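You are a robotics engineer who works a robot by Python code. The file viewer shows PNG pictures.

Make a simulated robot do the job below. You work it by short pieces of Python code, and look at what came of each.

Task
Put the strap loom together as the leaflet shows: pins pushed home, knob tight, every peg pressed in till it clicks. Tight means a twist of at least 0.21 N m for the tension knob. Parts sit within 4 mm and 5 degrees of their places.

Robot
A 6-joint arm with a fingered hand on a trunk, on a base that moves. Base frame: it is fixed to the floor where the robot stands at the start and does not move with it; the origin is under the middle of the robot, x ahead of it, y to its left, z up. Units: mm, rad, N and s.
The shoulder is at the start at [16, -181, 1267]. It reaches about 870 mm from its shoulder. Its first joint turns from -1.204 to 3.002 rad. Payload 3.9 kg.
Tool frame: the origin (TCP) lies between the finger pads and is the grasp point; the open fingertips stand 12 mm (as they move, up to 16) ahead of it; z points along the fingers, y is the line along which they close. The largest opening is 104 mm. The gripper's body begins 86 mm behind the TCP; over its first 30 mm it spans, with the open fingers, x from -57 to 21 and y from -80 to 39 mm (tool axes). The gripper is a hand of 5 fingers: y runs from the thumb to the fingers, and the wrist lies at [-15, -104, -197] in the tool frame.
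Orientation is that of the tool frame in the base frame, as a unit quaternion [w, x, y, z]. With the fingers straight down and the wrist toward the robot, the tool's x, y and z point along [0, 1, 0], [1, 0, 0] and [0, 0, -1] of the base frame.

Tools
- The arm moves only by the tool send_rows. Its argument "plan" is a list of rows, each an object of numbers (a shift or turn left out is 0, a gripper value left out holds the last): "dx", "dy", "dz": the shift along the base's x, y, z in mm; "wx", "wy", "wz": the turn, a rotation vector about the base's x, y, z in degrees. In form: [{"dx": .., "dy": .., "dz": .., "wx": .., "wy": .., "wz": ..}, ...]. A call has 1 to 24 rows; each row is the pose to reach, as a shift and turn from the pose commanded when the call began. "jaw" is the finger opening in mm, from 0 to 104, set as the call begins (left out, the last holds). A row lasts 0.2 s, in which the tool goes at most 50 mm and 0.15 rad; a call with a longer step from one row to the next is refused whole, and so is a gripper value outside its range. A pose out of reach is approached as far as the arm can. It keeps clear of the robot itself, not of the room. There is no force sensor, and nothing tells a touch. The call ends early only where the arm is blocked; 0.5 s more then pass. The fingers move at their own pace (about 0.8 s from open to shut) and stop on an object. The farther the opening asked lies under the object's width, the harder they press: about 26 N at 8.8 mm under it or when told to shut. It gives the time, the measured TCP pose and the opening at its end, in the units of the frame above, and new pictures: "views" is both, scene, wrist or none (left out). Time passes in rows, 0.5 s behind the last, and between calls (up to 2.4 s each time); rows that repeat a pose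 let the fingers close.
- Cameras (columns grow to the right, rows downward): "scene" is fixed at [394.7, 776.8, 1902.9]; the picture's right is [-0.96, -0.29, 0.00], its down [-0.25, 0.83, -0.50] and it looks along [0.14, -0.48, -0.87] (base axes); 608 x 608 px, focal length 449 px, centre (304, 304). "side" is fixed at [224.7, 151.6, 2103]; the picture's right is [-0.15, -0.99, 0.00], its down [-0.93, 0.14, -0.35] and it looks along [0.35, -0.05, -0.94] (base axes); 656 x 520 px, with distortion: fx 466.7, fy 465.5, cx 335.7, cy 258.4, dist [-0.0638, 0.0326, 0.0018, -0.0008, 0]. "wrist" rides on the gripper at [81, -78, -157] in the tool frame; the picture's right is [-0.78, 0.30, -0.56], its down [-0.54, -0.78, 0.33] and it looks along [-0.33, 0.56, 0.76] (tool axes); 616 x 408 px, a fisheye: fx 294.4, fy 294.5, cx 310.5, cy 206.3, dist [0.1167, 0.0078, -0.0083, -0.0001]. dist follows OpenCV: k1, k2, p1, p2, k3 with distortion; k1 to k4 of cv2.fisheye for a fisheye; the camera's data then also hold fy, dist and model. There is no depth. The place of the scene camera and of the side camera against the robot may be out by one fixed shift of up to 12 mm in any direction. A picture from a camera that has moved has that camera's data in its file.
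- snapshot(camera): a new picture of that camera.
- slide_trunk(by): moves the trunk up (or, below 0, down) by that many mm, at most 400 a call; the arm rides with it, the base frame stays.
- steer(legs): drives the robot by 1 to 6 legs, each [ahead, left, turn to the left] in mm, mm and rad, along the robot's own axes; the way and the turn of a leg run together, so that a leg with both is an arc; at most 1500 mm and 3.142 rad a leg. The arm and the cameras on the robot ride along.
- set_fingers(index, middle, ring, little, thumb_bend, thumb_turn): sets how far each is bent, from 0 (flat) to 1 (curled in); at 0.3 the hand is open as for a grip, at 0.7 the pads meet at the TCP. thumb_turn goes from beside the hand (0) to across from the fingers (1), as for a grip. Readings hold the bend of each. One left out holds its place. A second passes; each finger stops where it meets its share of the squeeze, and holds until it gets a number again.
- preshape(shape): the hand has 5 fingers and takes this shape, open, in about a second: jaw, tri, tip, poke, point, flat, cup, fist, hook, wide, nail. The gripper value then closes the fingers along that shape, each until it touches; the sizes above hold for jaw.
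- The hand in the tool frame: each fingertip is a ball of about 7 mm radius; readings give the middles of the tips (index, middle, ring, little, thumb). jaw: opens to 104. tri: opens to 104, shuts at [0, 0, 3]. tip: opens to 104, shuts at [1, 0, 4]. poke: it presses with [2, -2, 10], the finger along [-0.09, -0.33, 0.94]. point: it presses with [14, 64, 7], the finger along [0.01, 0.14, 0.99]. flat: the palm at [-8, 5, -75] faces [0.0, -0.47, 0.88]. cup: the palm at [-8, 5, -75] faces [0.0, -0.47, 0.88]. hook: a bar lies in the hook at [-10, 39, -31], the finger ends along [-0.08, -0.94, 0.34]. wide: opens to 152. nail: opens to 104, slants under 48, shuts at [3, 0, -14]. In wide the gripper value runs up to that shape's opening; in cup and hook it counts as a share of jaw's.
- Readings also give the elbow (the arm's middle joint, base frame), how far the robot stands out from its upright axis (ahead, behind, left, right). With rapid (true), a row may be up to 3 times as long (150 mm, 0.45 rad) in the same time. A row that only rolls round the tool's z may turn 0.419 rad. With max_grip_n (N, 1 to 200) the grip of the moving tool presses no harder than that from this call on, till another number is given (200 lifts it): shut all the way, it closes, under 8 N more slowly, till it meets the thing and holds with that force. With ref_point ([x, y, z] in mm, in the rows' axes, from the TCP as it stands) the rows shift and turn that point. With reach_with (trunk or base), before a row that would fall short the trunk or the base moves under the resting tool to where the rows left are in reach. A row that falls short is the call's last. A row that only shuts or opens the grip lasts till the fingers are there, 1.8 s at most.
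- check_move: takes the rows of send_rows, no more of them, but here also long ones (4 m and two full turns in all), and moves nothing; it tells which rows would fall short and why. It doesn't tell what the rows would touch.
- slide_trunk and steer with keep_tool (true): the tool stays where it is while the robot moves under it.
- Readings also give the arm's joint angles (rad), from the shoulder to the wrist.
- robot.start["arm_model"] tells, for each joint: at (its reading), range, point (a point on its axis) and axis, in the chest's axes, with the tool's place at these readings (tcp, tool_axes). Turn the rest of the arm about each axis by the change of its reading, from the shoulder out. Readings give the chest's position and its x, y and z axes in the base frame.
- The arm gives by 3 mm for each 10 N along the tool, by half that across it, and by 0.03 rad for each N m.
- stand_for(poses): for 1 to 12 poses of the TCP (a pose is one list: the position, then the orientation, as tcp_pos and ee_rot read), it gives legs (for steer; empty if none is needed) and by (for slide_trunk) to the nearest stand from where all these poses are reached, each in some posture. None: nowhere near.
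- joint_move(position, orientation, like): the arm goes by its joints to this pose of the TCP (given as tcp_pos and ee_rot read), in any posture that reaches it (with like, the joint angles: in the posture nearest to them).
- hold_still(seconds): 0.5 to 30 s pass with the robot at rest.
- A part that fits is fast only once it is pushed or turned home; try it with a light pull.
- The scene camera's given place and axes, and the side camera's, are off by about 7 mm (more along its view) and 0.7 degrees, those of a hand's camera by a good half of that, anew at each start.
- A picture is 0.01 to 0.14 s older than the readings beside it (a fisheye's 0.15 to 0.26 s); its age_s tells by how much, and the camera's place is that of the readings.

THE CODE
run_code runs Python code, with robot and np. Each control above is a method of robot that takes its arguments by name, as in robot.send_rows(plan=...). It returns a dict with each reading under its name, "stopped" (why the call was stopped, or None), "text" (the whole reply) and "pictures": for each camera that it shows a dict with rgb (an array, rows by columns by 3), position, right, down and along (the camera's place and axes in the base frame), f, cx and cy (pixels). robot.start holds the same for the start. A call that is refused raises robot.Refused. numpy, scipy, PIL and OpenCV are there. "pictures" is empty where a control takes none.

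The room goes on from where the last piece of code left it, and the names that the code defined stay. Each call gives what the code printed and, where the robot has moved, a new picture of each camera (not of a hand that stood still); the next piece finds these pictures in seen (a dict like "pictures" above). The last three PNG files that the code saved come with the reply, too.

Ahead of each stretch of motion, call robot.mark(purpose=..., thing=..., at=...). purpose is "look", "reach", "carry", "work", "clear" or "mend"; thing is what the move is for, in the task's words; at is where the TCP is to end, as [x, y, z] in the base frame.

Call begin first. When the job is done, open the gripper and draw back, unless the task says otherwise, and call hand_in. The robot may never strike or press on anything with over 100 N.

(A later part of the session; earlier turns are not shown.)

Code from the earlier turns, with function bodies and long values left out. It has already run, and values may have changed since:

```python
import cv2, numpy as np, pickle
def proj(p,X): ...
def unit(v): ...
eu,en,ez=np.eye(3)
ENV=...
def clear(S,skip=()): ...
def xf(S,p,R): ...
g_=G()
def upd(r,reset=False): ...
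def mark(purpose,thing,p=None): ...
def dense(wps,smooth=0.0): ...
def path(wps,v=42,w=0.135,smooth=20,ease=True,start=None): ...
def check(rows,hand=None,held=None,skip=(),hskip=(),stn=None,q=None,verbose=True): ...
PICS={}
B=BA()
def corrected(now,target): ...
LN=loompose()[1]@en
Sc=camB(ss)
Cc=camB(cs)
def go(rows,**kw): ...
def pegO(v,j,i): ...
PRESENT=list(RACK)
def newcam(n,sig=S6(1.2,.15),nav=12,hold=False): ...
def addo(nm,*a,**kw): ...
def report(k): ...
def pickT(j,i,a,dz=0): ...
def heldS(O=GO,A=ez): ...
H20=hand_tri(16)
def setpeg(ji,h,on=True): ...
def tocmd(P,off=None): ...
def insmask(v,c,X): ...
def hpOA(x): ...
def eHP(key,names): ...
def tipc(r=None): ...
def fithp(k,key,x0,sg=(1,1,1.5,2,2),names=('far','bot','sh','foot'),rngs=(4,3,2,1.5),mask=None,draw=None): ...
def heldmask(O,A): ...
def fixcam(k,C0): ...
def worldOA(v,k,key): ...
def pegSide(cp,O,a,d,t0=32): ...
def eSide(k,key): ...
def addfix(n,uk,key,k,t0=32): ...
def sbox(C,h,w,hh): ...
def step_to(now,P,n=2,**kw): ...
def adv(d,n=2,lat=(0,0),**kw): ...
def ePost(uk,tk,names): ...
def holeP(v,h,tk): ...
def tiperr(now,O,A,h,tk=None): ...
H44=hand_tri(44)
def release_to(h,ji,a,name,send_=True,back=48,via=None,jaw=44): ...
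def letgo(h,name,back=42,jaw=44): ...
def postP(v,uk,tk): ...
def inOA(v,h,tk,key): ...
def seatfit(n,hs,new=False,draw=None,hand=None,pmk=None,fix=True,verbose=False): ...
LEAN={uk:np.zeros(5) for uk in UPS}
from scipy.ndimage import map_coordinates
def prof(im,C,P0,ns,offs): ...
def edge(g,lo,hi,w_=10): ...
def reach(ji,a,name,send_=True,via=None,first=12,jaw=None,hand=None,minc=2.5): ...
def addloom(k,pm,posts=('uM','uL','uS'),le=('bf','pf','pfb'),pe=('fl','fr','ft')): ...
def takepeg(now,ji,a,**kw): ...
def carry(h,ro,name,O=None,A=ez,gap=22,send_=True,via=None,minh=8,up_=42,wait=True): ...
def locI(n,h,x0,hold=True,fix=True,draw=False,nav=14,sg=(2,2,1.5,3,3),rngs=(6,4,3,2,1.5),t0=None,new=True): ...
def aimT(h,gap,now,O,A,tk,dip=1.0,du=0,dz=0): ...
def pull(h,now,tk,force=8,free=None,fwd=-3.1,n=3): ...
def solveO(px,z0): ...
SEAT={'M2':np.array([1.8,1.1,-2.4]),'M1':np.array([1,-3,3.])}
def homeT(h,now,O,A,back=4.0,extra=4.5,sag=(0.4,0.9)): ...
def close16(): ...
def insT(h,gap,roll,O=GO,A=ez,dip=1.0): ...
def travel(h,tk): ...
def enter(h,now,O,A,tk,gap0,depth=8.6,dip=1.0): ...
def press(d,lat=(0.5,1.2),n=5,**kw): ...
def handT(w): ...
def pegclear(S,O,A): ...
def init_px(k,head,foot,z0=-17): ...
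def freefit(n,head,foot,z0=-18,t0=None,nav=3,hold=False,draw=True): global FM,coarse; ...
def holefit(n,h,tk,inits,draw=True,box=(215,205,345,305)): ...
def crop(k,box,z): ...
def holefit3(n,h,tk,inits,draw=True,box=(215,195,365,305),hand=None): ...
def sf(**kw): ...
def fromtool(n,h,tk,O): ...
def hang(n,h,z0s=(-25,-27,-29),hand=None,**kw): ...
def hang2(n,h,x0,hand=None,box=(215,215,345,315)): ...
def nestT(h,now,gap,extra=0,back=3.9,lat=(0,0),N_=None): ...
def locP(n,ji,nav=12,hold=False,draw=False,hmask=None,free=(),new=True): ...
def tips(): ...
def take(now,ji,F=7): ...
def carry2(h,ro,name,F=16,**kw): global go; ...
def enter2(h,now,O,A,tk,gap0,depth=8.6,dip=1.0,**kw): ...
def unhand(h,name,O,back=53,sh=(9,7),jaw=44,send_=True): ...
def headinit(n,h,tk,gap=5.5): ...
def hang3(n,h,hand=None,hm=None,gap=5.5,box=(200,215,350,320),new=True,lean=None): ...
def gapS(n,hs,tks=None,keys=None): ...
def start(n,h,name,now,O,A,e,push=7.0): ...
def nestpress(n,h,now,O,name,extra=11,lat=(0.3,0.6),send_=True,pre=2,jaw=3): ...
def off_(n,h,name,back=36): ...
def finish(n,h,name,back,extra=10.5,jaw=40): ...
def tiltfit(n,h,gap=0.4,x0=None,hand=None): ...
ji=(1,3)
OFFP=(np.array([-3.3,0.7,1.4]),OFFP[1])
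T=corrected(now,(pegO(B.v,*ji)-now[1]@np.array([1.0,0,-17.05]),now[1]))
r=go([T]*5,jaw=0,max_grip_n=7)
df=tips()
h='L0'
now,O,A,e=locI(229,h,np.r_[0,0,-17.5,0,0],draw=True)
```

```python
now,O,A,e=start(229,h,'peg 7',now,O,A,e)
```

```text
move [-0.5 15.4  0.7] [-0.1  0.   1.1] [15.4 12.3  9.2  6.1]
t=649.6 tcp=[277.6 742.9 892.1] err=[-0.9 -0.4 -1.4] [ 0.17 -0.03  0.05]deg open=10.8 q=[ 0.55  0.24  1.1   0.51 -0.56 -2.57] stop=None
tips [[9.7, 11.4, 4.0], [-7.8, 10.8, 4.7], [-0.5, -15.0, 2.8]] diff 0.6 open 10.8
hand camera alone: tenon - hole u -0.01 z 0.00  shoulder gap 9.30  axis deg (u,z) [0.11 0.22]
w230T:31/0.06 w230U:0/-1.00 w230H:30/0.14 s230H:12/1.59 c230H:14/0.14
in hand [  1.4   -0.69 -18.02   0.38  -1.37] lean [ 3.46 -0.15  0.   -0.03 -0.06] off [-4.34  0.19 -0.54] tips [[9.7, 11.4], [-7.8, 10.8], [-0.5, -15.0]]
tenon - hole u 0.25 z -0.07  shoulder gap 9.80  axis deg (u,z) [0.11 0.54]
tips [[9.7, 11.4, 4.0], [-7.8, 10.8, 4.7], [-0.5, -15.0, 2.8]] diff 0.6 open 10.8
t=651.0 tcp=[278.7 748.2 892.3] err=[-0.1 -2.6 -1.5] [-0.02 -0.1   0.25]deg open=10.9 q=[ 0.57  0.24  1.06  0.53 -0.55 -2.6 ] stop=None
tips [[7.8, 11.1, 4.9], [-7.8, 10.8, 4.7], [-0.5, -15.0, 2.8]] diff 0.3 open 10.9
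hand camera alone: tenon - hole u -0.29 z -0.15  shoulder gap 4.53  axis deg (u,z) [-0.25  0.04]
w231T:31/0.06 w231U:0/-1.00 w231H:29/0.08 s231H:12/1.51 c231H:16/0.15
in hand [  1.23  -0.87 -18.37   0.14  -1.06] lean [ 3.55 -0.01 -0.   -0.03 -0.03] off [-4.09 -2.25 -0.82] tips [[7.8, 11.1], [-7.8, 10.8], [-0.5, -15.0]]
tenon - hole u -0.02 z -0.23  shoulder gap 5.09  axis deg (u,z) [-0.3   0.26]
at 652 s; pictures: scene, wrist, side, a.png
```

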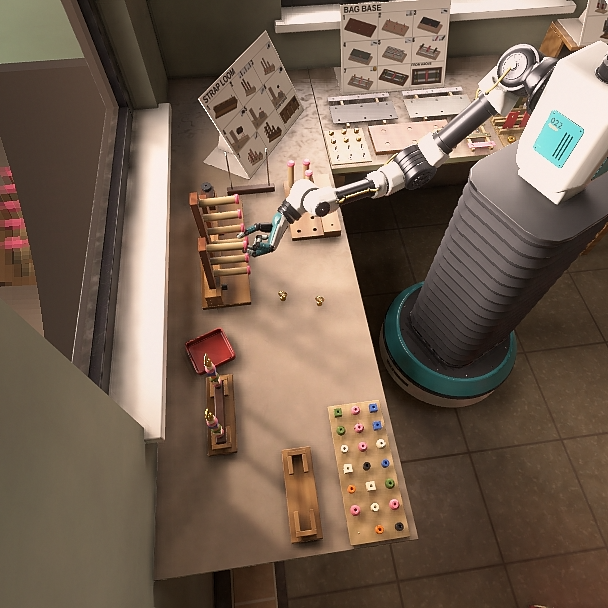

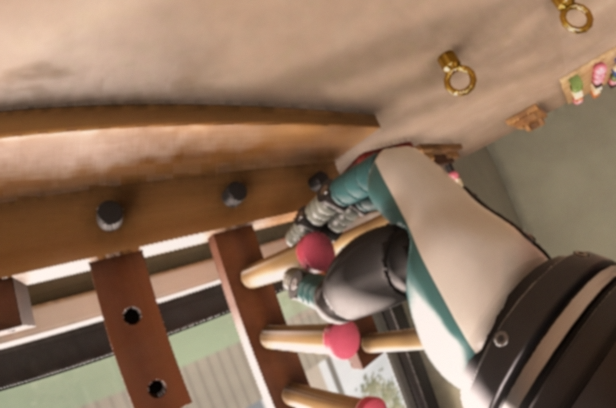

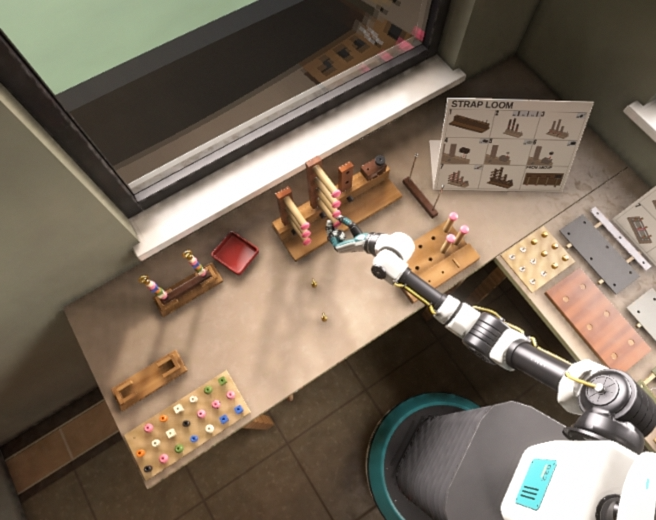

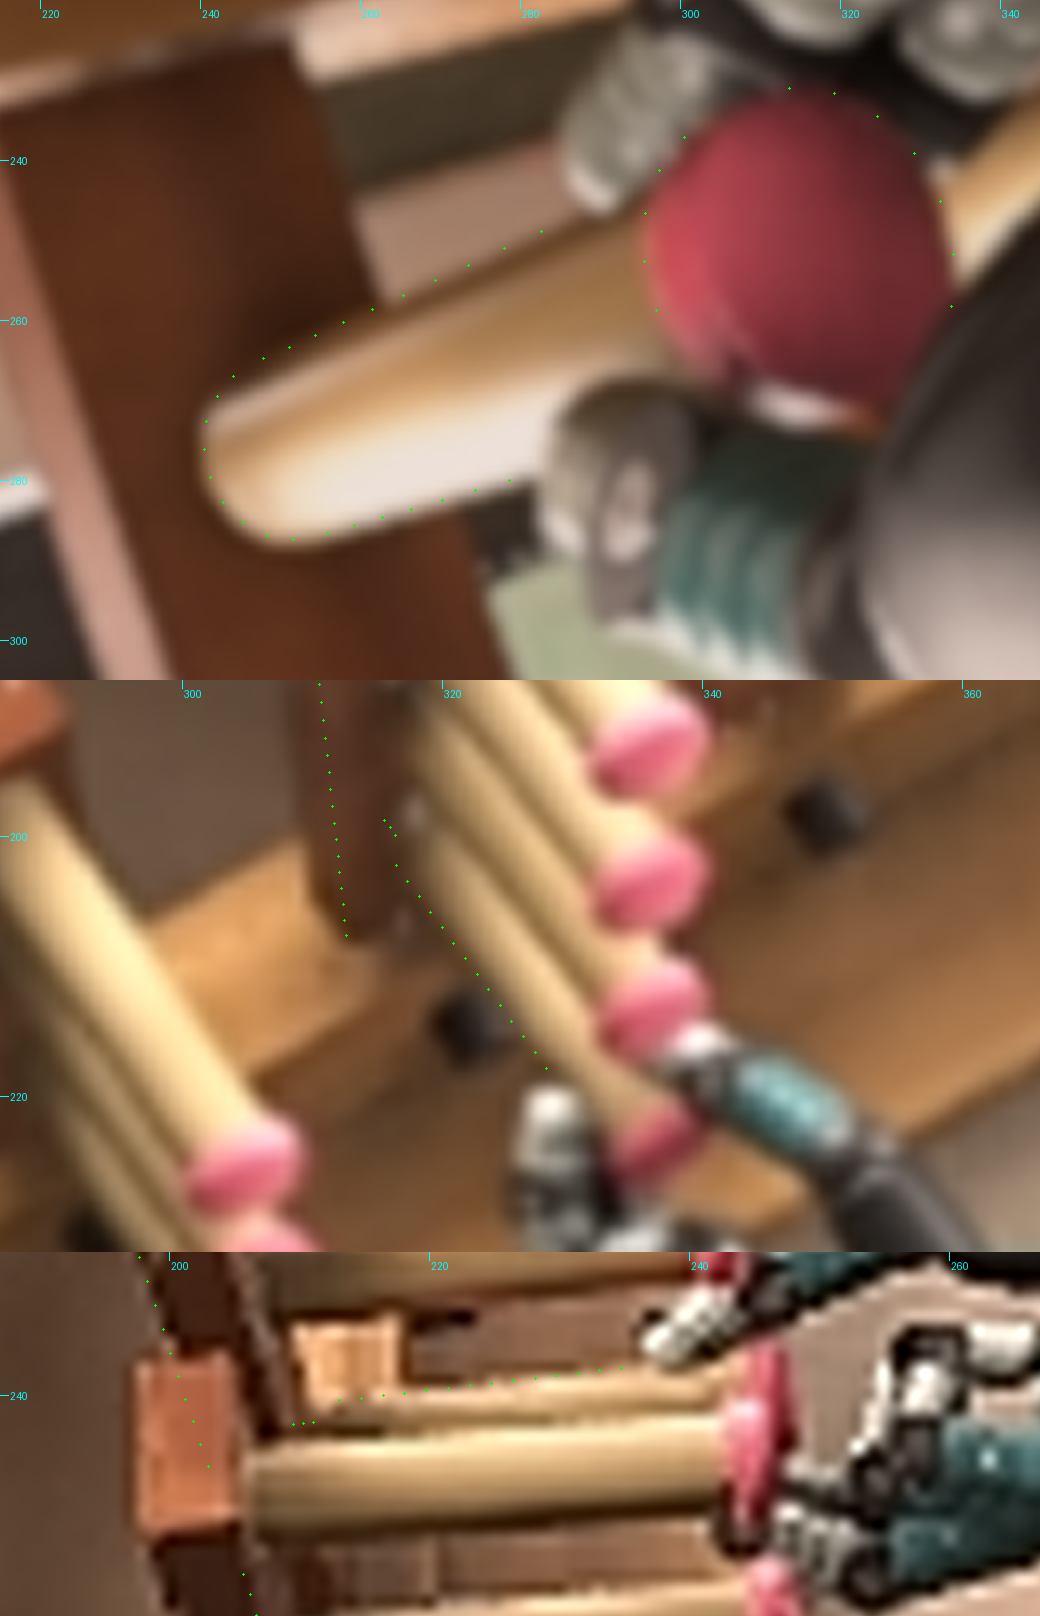

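```python
def gapS(n,hs,tks=None,keys=None,cam='c'):
    q=cam+'%d'%n; C0=Cc if cam=='c' else Sc; cf=dict(C0,cx=C0['cx']+B.v['o'+q][0],cy=C0['cy']+B.v['o'+q][1]); im=PICS[q]['rgb'].astype(np.float32); out={}
    pk=np.clip((im[...,0]-im[...,1]+2*(im[...,2]-im[...,1]))/(im[...,0]+25)-0.12,0,0.4)
    for h in hs:
        tk=tks[h] if tks else 't%d%s'%(n,h[0]); x=B.v[keys[h] if keys else 'ip%d%s'%(n,h)].copy(); x[0]=0; B.v['tmpk']=x; O,A=inOA(B.v,h,tk,'tmpk')
        s=np.arange(-14,14.1,0.5); v=unit(O-cf['position']); w=unit(np.cross(v,A)); pr=np.zeros(len(s))
        if w[0]<0: w=-w
        for t in((5,6.5,8) if h=='L0' and cam=='c' else(-6,-3,0,3,6)):
            X=O[None]+w*t+A[None]*s[:,None]-unit(v-A*(v@A))*np.sqrt(12.3**2-t*t); uv=proj(cf,X); pr+=map_coordinates(pk,[uv[:,1],uv[:,0]],order=1)
        pr=np.clip(pr-0.25*pr.max(),0,None); out[h]=round(float(-(s*pr).sum()/pr.sum()),2)
    return out
unhand(h,'peg 7',None,back=46,sh=(0,0),jaw=40)
r=robot.hold_still(seconds=0.5); upd(r)
now,O,A=hang3(232,h,lean=-3.1); print(gapS(232,[h],keys={h:'ih232'})[h]+1.9)
nestpress(232,h,now,O,'peg 7',extra=10.5,pre=3,send_=False);
```

```text
rows=4 ikerr=0.0 marg=0.38 sv=-62..-53 dq=0.11 arm=(126.9, 'rack', 3) hand=(16.5, 'ihL1', 29, 0) held=(1000000000.0,) qend=[ 0.42  0.23  1.29  0.43 -0.6  -2.47]
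t=653.7 tcp=[279.9 705.7 893. ] err=[ 0.7  0.9 -0.8] [-0.01 -0.15 -0.02]deg open=39.9 q=[ 0.41  0.24  1.31  0.42 -0.61 -2.46] stop=None
uM lean [-3.11 -0.28 -0.03 -0.17 -0.07]; uL lean [-3.1  -0.15  0.03 -0.15  0.05]; uS lean [ 0.16 -0.14 -0.01  0.12  0.05]; 
L1 gap, tilt u, z [-0.1  -0.69 -0.21] +- [0.6  0.48 0.23]
init [ 5.5 -1.   0.5]
43.0 [ 5.42 -1.11  0.1 ]
in tool: head [ 4.5  0.8 21.1] at tips [5.  1.4 3.5] [-1.3 -1.8]
5.21
contact at 8.7 post back at 11.1 end 26.7 lat [3.3 0.  1.7] [1.5 0.  1.8] 9 rows
at 654 s; pictures: scene, wrist, side, a.png
```

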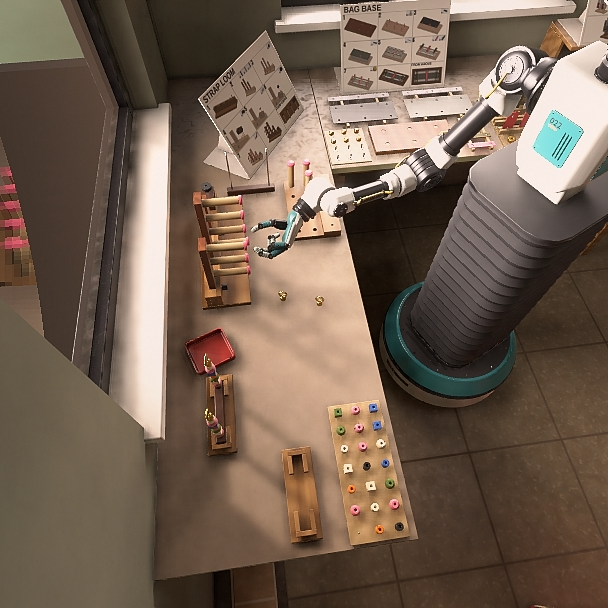

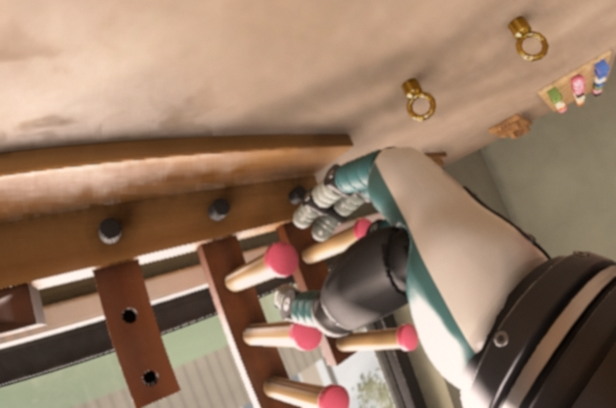

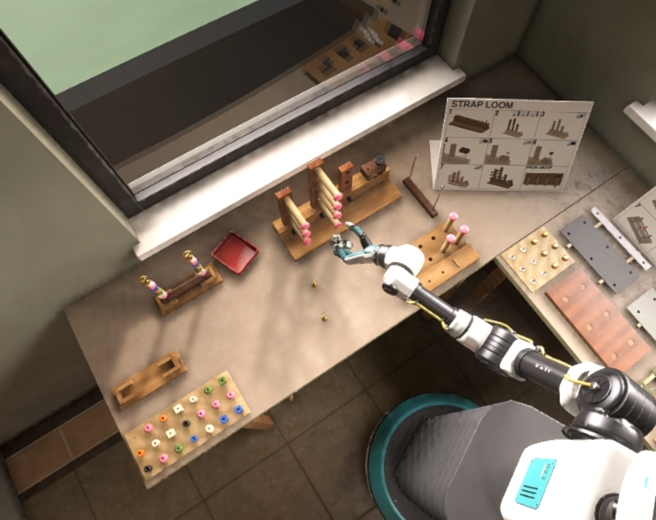

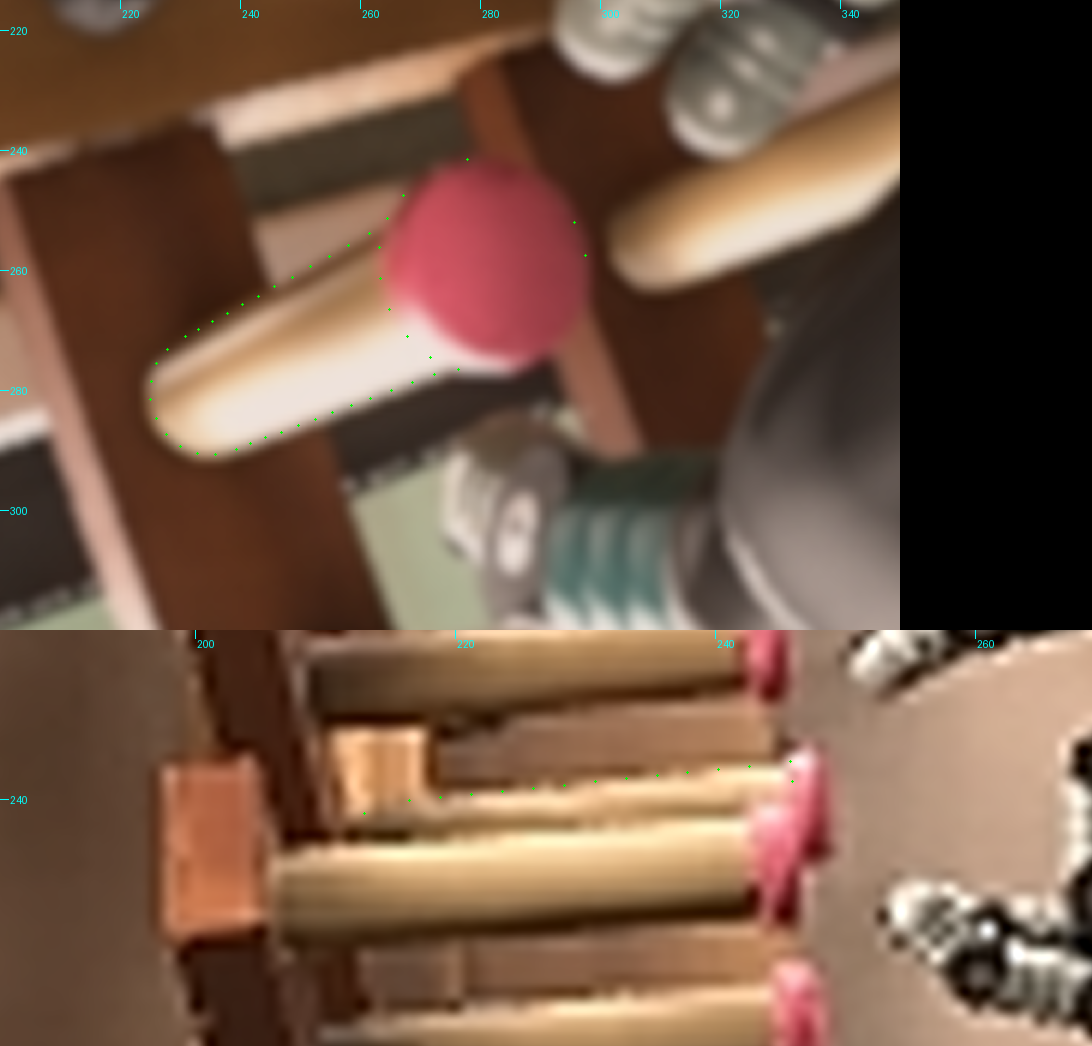

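```python
def home(n,h,now,O,name,extra=10.5,pre=4):
    nestpress(n,h,now,O,name,extra=extra,pre=pre)
    r=robot.hold_still(seconds=0.5); upd(r)
    if h!='B': LEAN['u'+h[0]][0]=4.1
    now,O,A=hang2(n+1,h,[0.3,0,0]); x=tiltfit(n+1,h,0.2); print('off',(now[0]-g_.cmd[0]).round(1),'gap by centroid',round(gapS(n+1,[h],keys={h:'ih%d'%(n+1)})[h]+1.9,1)); return now,x
now,x=home(232,h,now,O,'peg 7')
```

```text
contact at 8.7 post back at 11.1 end 26.7 lat [3.3 0.  1.7] [1.5 0.  1.8] 10 rows
t=656.6 tcp=[279.2 723.2 893.1] err=[-1.2 -8.3 -2.5] [-0.54  0.11  0.1 ]deg open=1.3 q=[ 0.48  0.24  1.2   0.48 -0.6  -2.52] stop=None
tips [[7.9, 4.0, 3.6], [-9.1, 4.7, 1.9], [0.6, -10.6, 3.2]] diff -0.7 open 1.3
uM lean [-3.19 -0.25 -0.03 -0.18 -0.06]; uL lean [ 4.05 -0.06  0.06 -0.05  0.05]; uS lean [ 0.21 -0.15 -0.01  0.15  0.  ]; 
L1 gap, tilt u, z [-0.26 -0.5  -0.22] +- [0.57 0.47 0.22]
41.9 [ 0.13 -1.83  0.25]
40.6 [ 0.86 -1.99  0.27]
37.8 [ 1.99 -2.17  0.29]
36.1 [ 5.9  -1.64  0.34]
in tool: head [ 1.5 -2.6 11.8] at tips [ 1.6 -2.6  3.5] [-1.  -0.3]
tilt [ 0.2  -1.85  0.25] head in tool [ 1.5 -2.7 11.7]
off [-3.9 -7.9 -2.4] gap by centroid 0.4
at 657 s; pictures: scene, wrist, side, a.png
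```

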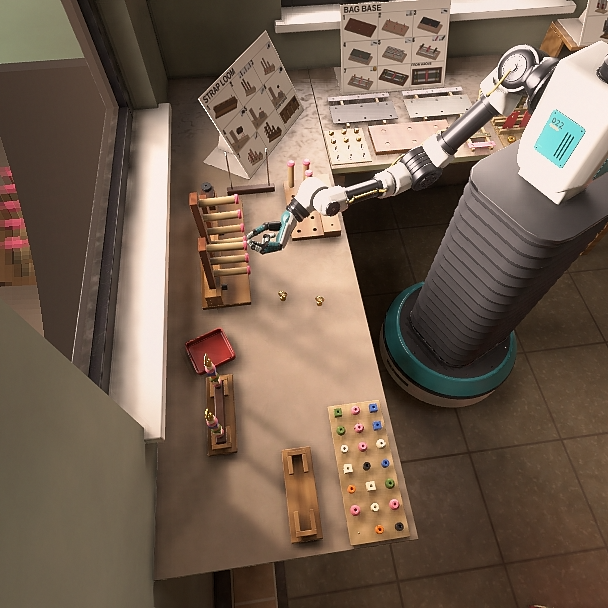

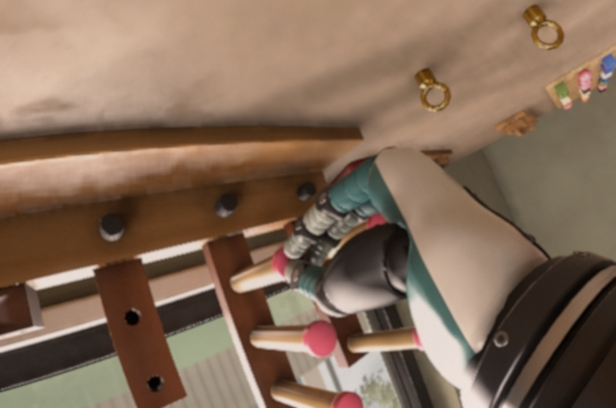

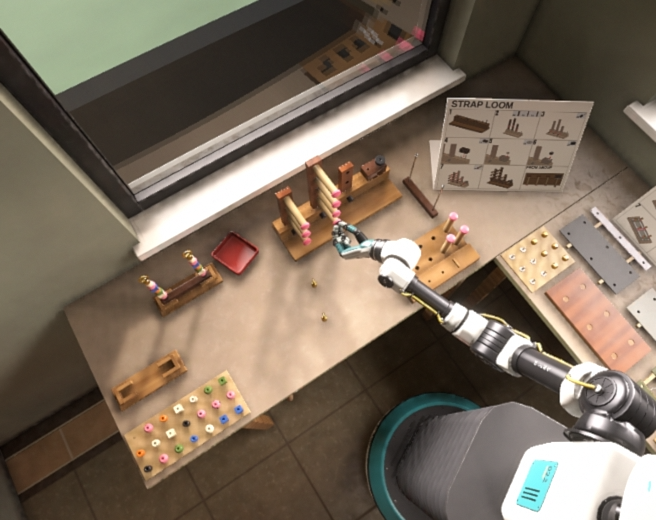

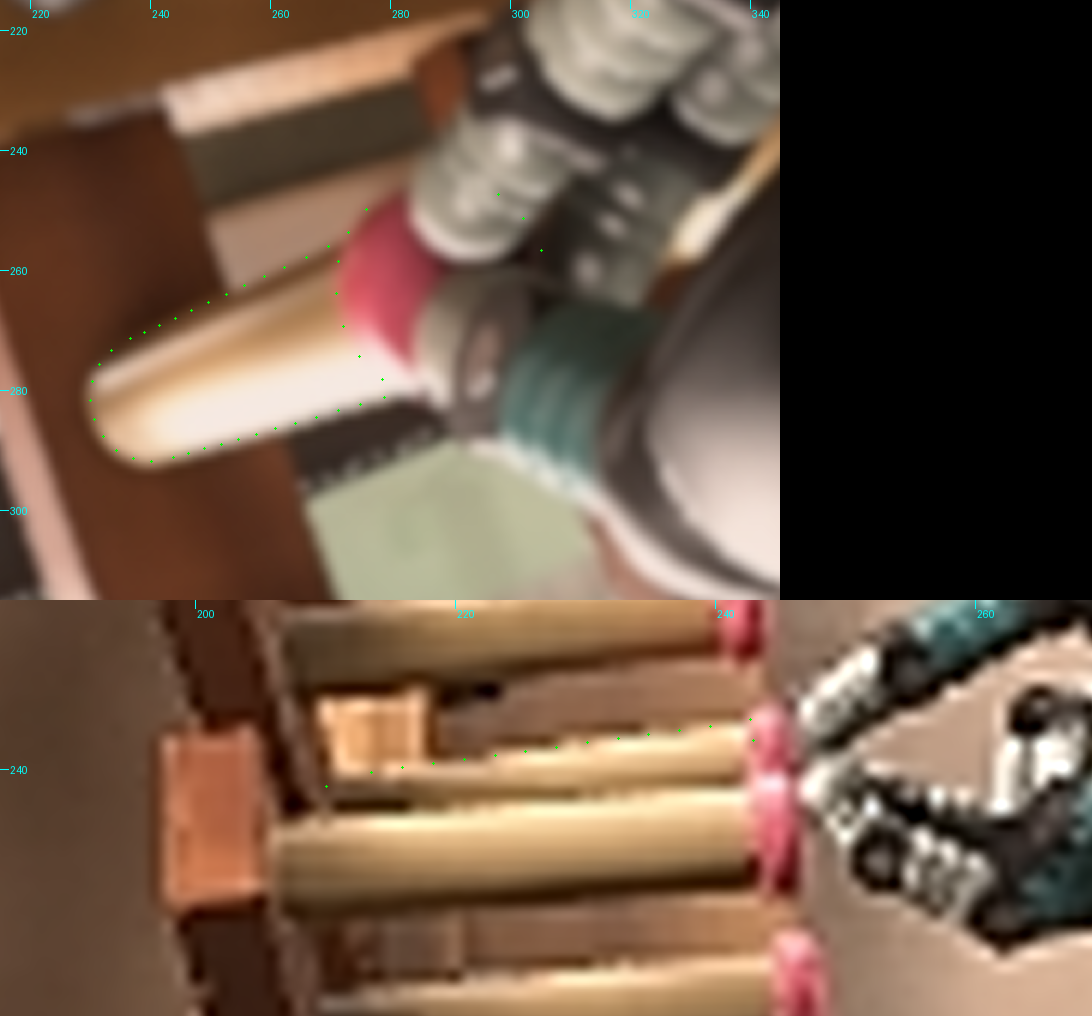

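```python
now=off_(234,h,'peg 7',back=36)
ji=(0,3)
for a in (145,150,155,165): reach(ji,a,'peg 8',send_=False,first=6)
print('other order');
ji=(1,4)
for a in (140,150,160): reach(ji,a,'peg 8',send_=False,first=6)
setpeg(ji,None) if False else None
print(PRESENT)
```

```text
t=658.2 tcp=[281.  697.3 893.4] err=[ 0.2  1.8 -2.2] [ 0.06 -0.2   0.03]deg open=2.6 q=[ 0.37  0.24  1.36  0.4  -0.62 -2.44] stop=None
uM lean [-3.1  -0.29 -0.02 -0.12 -0.04]; uL lean [-3.16 -0.12  0.   -0.04  0.06]; uS lean [ 0.19  0.2  -0.    0.11  0.01]; 
L0 gap, tilt u, z [ 0.05 -1.5  -0.04] +- [0.72 0.49 0.2 ]
{'M2': 0.5, 'M1': -0.2, 'M0': -0.0, 'L3': 0.3, 'L2': 0.1, 'L1': -0.1, 'L0': 0.8}
rows=18 ikerr=146.3 marg=0.00 sv=-88..23 dq=0.99 arm=(138.5, 'rack', 0) hand=(8.6, 'pgh04', 30, 17) held=(1000000000.0,) qend=[-0.97  2.11  1.3   2.86 -0.53 -1.72]
end [[-1.0, 1.0, 57.0], [-0.0, 0.0, 19.0], [0.0, 0.0, 6.0]]
rows=17 ikerr=4.0 marg=0.63 sv=-88..-1 dq=0.46 arm=(136.9, 'pgh04', 16) hand=(5.8, 'pgh04', 30, 16) held=(1000000000.0,) qend=[-0.14  1.24  1.57  1.69 -0.9  -0.78]
end [[-2.0, 1.0, 59.0], [-0.0, 0.0, 20.0], [0.0, 0.0, 6.0]]
rows=17 ikerr=0.0 marg=0.65 sv=-88..-16 dq=0.29 arm=(136.0, 'pgh04', 16) hand=(3.2, 'pgh04', 30, 16) held=(1000000000.0,) qend=[-0.07  1.2   1.52  1.7  -1.01 -0.9 ]
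end [[-1.0, 1.0, 58.0], [-0.0, 0.0, 19.0], [0.0, 0.0, 6.0]]
rows=16 ikerr=0.0 marg=0.66 sv=-88..-32 dq=0.19 arm=(131.8, 'leaf1', 15) hand=(-1.3, 'pgh04', 30, 15) held=(1000000000.0,) qend=[ 0.07  1.12  1.42  1.68 -1.22 -1.09]
end [[-2.0, 1.0, 60.0], [-0.0, 0.0, 20.0], [0.0, 0.0, 6.0]]
other order
rows=18 ikerr=0.0 marg=0.65 sv=-87..-33 dq=0.19 arm=(119.6, 'leaf1', 17) hand=(11.3, 'wire2', 75, 15) held=(1000000000.0,) qend=[ 0.13  1.1   1.29  1.53 -1.06 -0.79]
end [[-2.0, 1.0, 58.0], [-0.0, 0.0, 19.0], [0.0, 0.0, 6.0]]
rows=17 ikerr=0.0 marg=0.66 sv=-87..-39 dq=0.18 arm=(111.4, 'leaf1', 16) hand=(11.2, 'wire2', 17, 15) held=(1000000000.0,) qend=[ 0.27  1.04  1.15  1.53 -1.24 -1.03]
end [[-2.0, 1.0, 59.0], [-0.0, 0.0, 20.0], [0.0, 0.0, 6.0]]
rows=17 ikerr=0.0 marg=0.56 sv=-87..-38 dq=0.17 arm=(105.3, 'leaf1', 16) hand=(13.5, 'wire2', 17, 15) held=(1000000000.0,) qend=[ 0.44  0.98  1.    1.48 -1.42 -1.26]
end [[-2.0, 1.0, 57.0], [-0.0, 0.0, 19.0], [0.0, 0.0, 6.0]]
[(0, 3), (1, 4), (0, 4)]
at 658 s; pictures: scene, wrist, side
```

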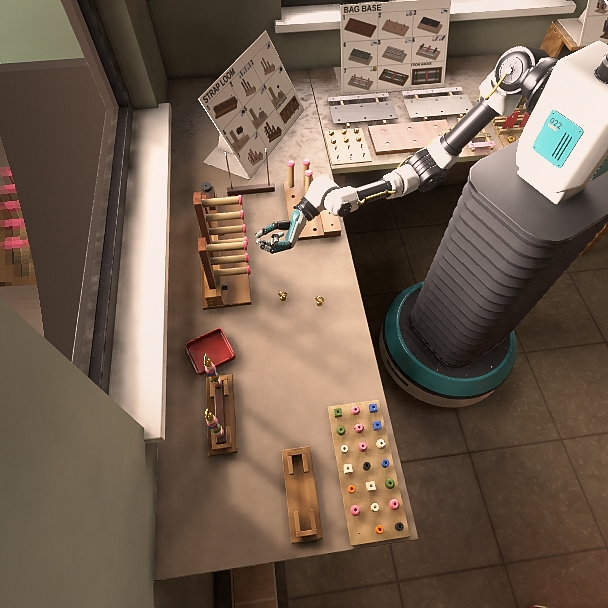

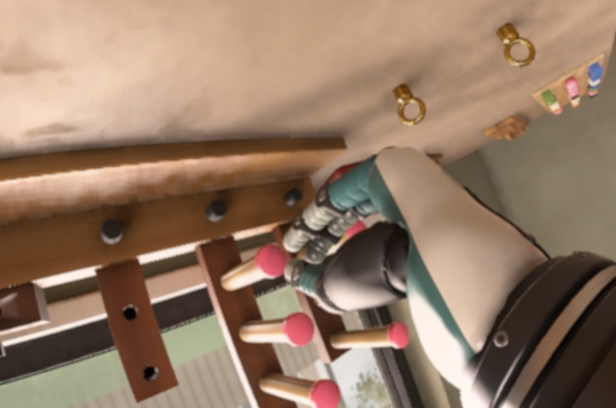

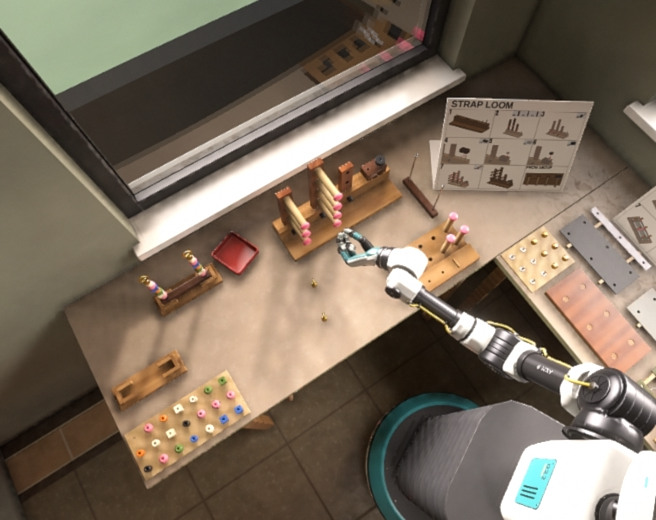

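```python
SEAT['L0']=np.array([0.3,-1.3,0.])
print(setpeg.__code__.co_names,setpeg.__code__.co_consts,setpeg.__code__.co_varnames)
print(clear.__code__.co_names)
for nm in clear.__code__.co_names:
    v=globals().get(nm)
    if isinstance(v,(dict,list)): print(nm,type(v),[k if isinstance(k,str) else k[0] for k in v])
```

```text
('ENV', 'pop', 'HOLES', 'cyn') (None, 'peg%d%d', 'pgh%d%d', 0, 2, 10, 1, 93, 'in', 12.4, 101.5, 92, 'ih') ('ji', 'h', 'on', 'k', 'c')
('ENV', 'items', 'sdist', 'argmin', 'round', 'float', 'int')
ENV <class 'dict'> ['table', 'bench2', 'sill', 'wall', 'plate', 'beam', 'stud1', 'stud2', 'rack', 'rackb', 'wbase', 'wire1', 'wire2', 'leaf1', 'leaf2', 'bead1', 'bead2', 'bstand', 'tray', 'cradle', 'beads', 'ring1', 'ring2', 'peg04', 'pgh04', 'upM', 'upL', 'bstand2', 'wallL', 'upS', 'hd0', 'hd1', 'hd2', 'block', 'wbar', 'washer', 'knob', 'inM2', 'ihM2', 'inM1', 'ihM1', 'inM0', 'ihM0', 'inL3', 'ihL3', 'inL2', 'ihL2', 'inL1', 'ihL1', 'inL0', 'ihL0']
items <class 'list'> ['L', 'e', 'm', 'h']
at 658 s; pictures: none, as the robot has not moved
```

```python
print(ENV['peg04'],ENV['pgh04'],ENV['wire2'],ENV['wire1'],ENV['wbase'],ENV['block'],ENV['knob'],sep='\n')
print(pegO(B.v,0,4),pegO(B.v,1,4))
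```

```text
('z', array([572.72, 523.64, 843.5 ]), 10, 46.5)
('z', array([572.72, 523.64, 894.4 ]), 12.4, 4.600000000000023)
('z', array([575. , 650. , 871.5]), 4, 90.5)
('z', array([574. , 774. , 871.5]), 4, 90.5)
(array([575., 712., 790.]), array([13., 80.,  9.]), np.float64(0.0))
(array([480.43, 843.52, 863.35]), array([34.6, 19.4, 16.4]), np.float64(0.009801216237648241))
('z', array([502.18, 843.64, 889.  ]), 16, 7.0)
[572.72 523.64 896.  ] [572.25 573.64 896.  ]
at 658 s; pictures: none, as the robot has not moved
```

```python
def restore():
    for q in PRESENT:
        o=pegO(B.v,*q); ENV['peg%d%d'%q]=('z',np.r_[o[:2],843.5],10,46.5); ENV['pgh%d%d'%q]=('z',np.r_[o[:2],894.4],12.4,4.6)
H36=H20+(H44-H20)*(36-20)/(44-20) if H20.shape==H44.shape else None
print(H20.shape,H44.shape)
def reach(ji,a,name,send_=True,via=None,first=12,jaw=None,hand=None,minc=2.5,top=75):
    p,R=g_.cmd; restore(); setpeg(ji,None)
    wp=([(p-LN*first,R)] if first else [])+(via or [])+[tocmd(pickT(*ji,a,top),OFFP),tocmd(pickT(*ji,a,0),OFFP)]
    rows=path(wp,smooth=22 if top>70 else 14,w=0.145,v=40); rows=rows[:-1]+[tocmd(pickT(*ji,a,6),OFFP),rows[-1]] if np.linalg.norm(rows[-2][0]-rows[-1][0])>16 else rows
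    tr=[(p_+OFFP[0],R_) for p_,R_ in rows]; c=check(tr,H44 if hand is None else hand); T=pickT(*ji,a)[0]
    dn=dense(tr,0); hd=H44 if hand is None else hand; own=min(pegclear(xf(hd,p_,R_),pegO(B.v,*ji),-ez) for p_,R_ in zip(dn[0][::3],dn[1].as_matrix()[::3]))
    oth=min(clear(xf(hd,p_,R_),())[:2] for p_,R_ in zip(dn[0][::3],dn[1].as_matrix()[::3]))
    print('end',[(p_-T).round(0).tolist() for p_,_ in tr[-4:-1]],'own peg',own,'others (dense)',oth)
    ok=c['e']<1 and c['sv'].max()<-20 and c['marg']>0.08 and c['hand'][0]>minc and c['arm'][0]>25 and own[0]>2.5 and oth[0]>minc
    if not send_: restore(); return rows
    if not ok: restore(); raise RuntimeError('plan not sent')
    mark('reach',name,rows[-1][0]); go(rows,**({} if jaw is None else {'jaw':jaw})); return rows
ji=(0,3)
for a,top in((152,58),(155,58),(155,66),(158,66)): print(a,top); reach(ji,a,'peg 8',send_=False,first=6,hand=H36,top=top)
```

```text
(94, 4) (92, 4)
152 58
rows=17 ikerr=0.0 marg=0.65 sv=-88..-12 dq=0.32 arm=(136.5, 'pgh04', 16) hand=(4.7, 'pgh04', 30, 16) held=(1000000000.0,) qend=[-0.11  1.23  1.55  1.7  -0.94 -0.83]
end [[-5.0, 3.0, 55.0], [-0.0, 0.0, 19.0], [0.0, 0.0, 6.0]] own peg (10.7, 89) others (dense) (5.1, 'pgh04')
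155 58
rows=17 ikerr=0.0 marg=0.65 sv=-88..-20 dq=0.24 arm=(136.0, 'pgh04', 16) hand=(3.2, 'pgh04', 30, 16) held=(1000000000.0,) qend=[-0.07  1.2   1.52  1.7  -1.01 -0.9 ]
end [[-4.0, 3.0, 55.0], [-0.0, 0.0, 19.0], [0.0, 0.0, 6.0]] own peg (10.9, 89) others (dense) (3.5, 'pgh04')
155 66
rows=17 ikerr=0.0 marg=0.65 sv=-88..-17 dq=0.26 arm=(136.0, 'pgh04', 16) hand=(3.2, 'pgh04', 30, 16) held=(1000000000.0,) qend=[-0.07  1.2   1.52  1.7  -1.01 -0.9 ]
end [[-1.0, 1.0, 58.0], [-0.0, 0.0, 19.0], [0.0, 0.0, 6.0]] own peg (11.0, 89) others (dense) (3.5, 'pgh04')
158 66
rows=17 ikerr=0.0 marg=0.65 sv=-88..-24 dq=0.22 arm=(135.6, 'pgh04', 16) hand=(1.7, 'pgh04', 30, 16) held=(1000000000.0,) qend=[-0.02  1.17  1.49  1.7  -1.07 -0.96]
end [[-1.0, 1.0, 57.0], [-0.0, 0.0, 19.0], [0.0, 0.0, 6.0]] own peg (10.9, 90) others (dense) (2.0, 'pgh04')
at 658 s; pictures: none, as the robot has not moved
```

```python
OFFP=(np.array([-3.8,1.0,1.4]),OFFP[1])
rows=reach(ji,158,'peg 8',first=6,jaw=37,top=66,minc=1.5)
c,now,names=locP(235,ji,hold=True,draw=True)
```

```text
rows=17 ikerr=0.0 marg=0.65 sv=-88..-24 dq=0.22 arm=(135.6, 'pgh04', 16) hand=(1.7, 'pgh04', 30, 16) held=(1000000000.0,) qend=[-0.02  1.17  1.49  1.7  -1.07 -0.96]
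end [[-1.0, 1.0, 57.0], [-0.0, 0.0, 19.0], [0.0, 0.0, 6.0]] own peg (10.9, 90) others (dense) (2.0, 'pgh04')
t=662.2 tcp=[525.3 522.1 876.4] err=[-1.6 -0.3 -1.2] [-0.09  0.06  0.03]deg open=36.3 q=[-0.05  1.2   1.51  1.72 -1.04 -0.95] stop=None
w235p03:42/0.29 w235p14:16/0.24 w235p04:39/0.20 w235L:60/0.13 w235m:29/0.12 w235y:0/-1.00 w235l:51/0.12 w235x:0/-1.00 w235s:28/0.14 w235z:32/0.19 w235O:36/0.22
w235 [523.  522.3 878.5] -cmd [-3.95  0.01  0.87] [-0.07  0.01 -0.23] sd [0.07 0.12 0.17]
peg in tool [ -0.65   0.6  -17.53] [-0.08 -0.19] off [-3.95  0.01  0.87]
at 663 s; pictures: scene, wrist, side, a.png
```

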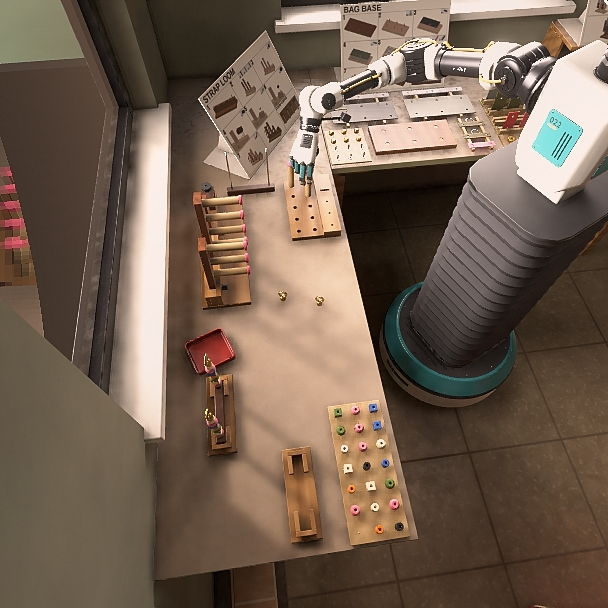

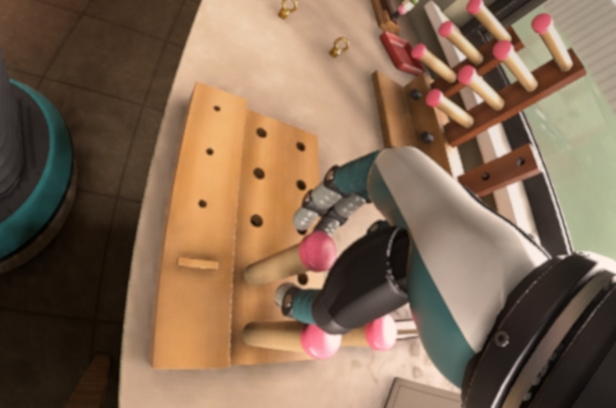

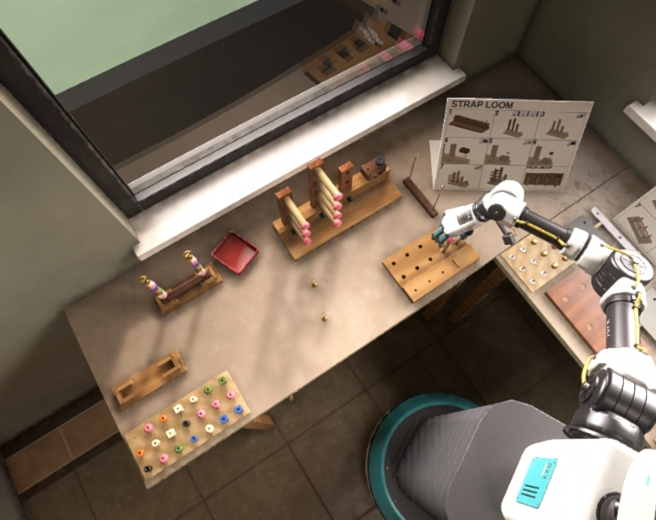

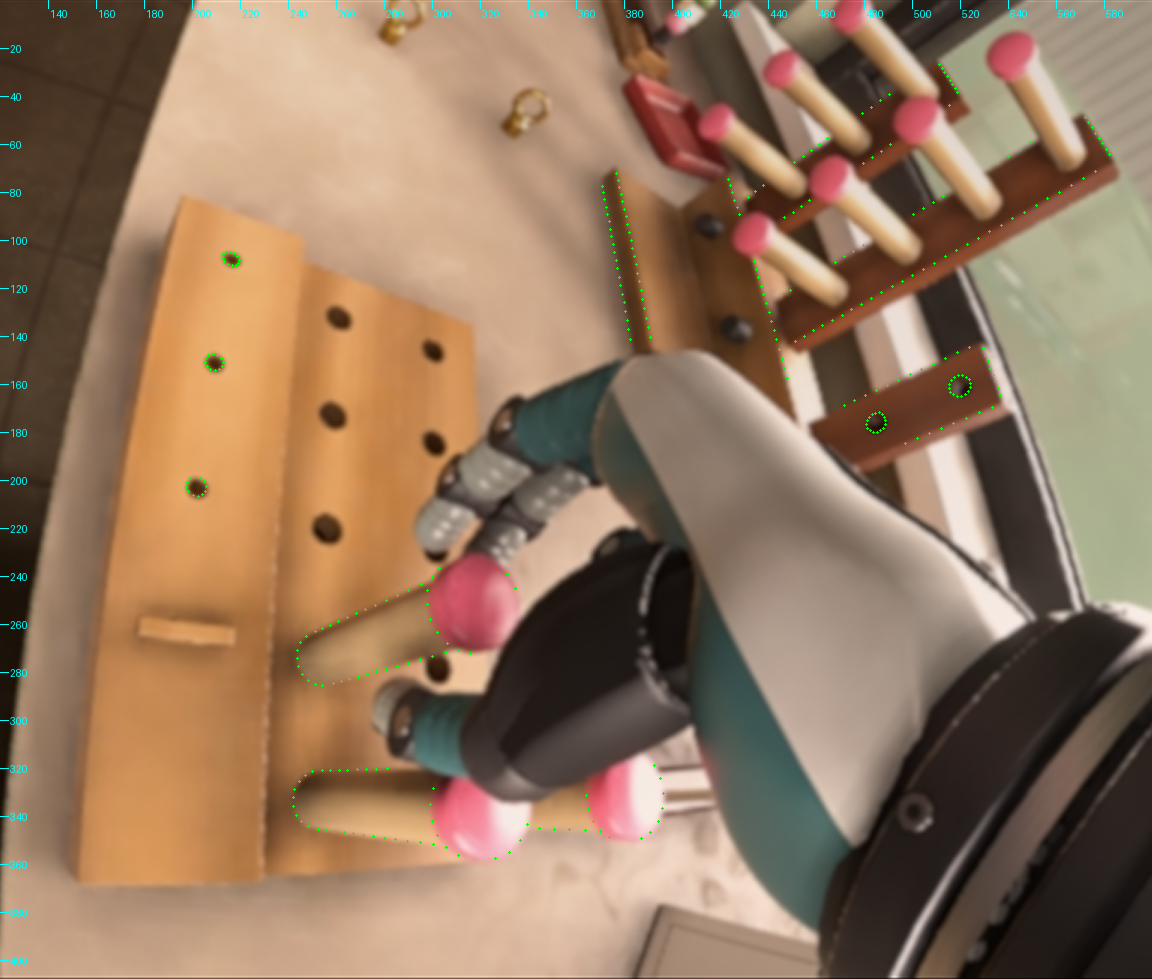

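```python
def take(now,ji,G=(1.0,-0.2)):
    O=now[1].T@(pegO(B.v,*ji)-now[0]); T=corrected(now,(pegO(B.v,*ji)-now[1]@np.r_[G,O[2]],now[1])); print((T[0]-g_.cmd[0]).round(1))
    r=go([T]*5 if abs(O[0]-G[0])>0.5 or abs(O[1]-G[1])>1.2 else [g_.cmd],jaw=0,max_grip_n=7); df=tips()
    assert abs(df)<5 and 9.5<r['opening']<18
    PRESENT.remove(ji)
take(now,ji); h='S1'
carry2(h,135,'peg 8',F=13,up_=46,wait=False,gap=20)
now,O,A,e=locI(236,h,np.r_[0,0,-18,0,0],draw=True); tips()
```

```text
[-0.1  1.8  0. ]
t=664.1 tcp=[526.2 525.2 877. ] err=[-0.6  1.  -0.6] [-0.09  0.06  0.03]deg open=12.1 q=[-0.04  1.18  1.5   1.7  -1.06 -0.95] stop=None
tips [[8.1, 13.6, 4.1], [-9.2, 12.1, 4.7], [0.3, -15.1, 3.1]] diff 1.5 open 12.1
rows 17 marg 0.55 sv -30 arm (128.5, 'pgh04', 15) hand (20.1, 'pgh04', 91, 0) held (11.1, 'upS', 45)
t=668.1 tcp=[379.7 731.7 946.6] err=[ 0.2  1.4 -1.2] [0.06 0.14 0.13]deg open=10.9 q=[ 0.39  0.5   1.4   0.67 -0.68 -2.45] stop=None
[[8.1, 13.6, 4.1], [-9.2, 10.6, 3.9], [-0.2, -13.3, 3.2]]
hand camera alone: tenon - hole u 1.75 z -0.80  shoulder gap 22.22  axis deg (u,z) [0.43 0.21]
w236T:34/0.14 w236U:16/0.32 w236H:28/0.20 s236H:34/0.57 c236H:8/0.34
in hand [  2.1   -0.23 -18.53  -0.22  -1.05] lean [-0.16  0.06 -0.01 -0.05  0.05] off [-3.63  1.82 -0.03] tips [[8.1, 13.6], [-9.2, 10.6], [-0.2, -13.3]]
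tenon - hole u 1.74 z -0.69  shoulder gap 21.81  axis deg (u,z) [ 0.4  -0.21]
tips [[8.1, 13.6, 4.1], [-9.2, 10.6, 3.9], [-0.2, -13.3, 3.2]] diff 3.0 open 10.9
at 669 s; pictures: scene, wrist, side, a.png
```

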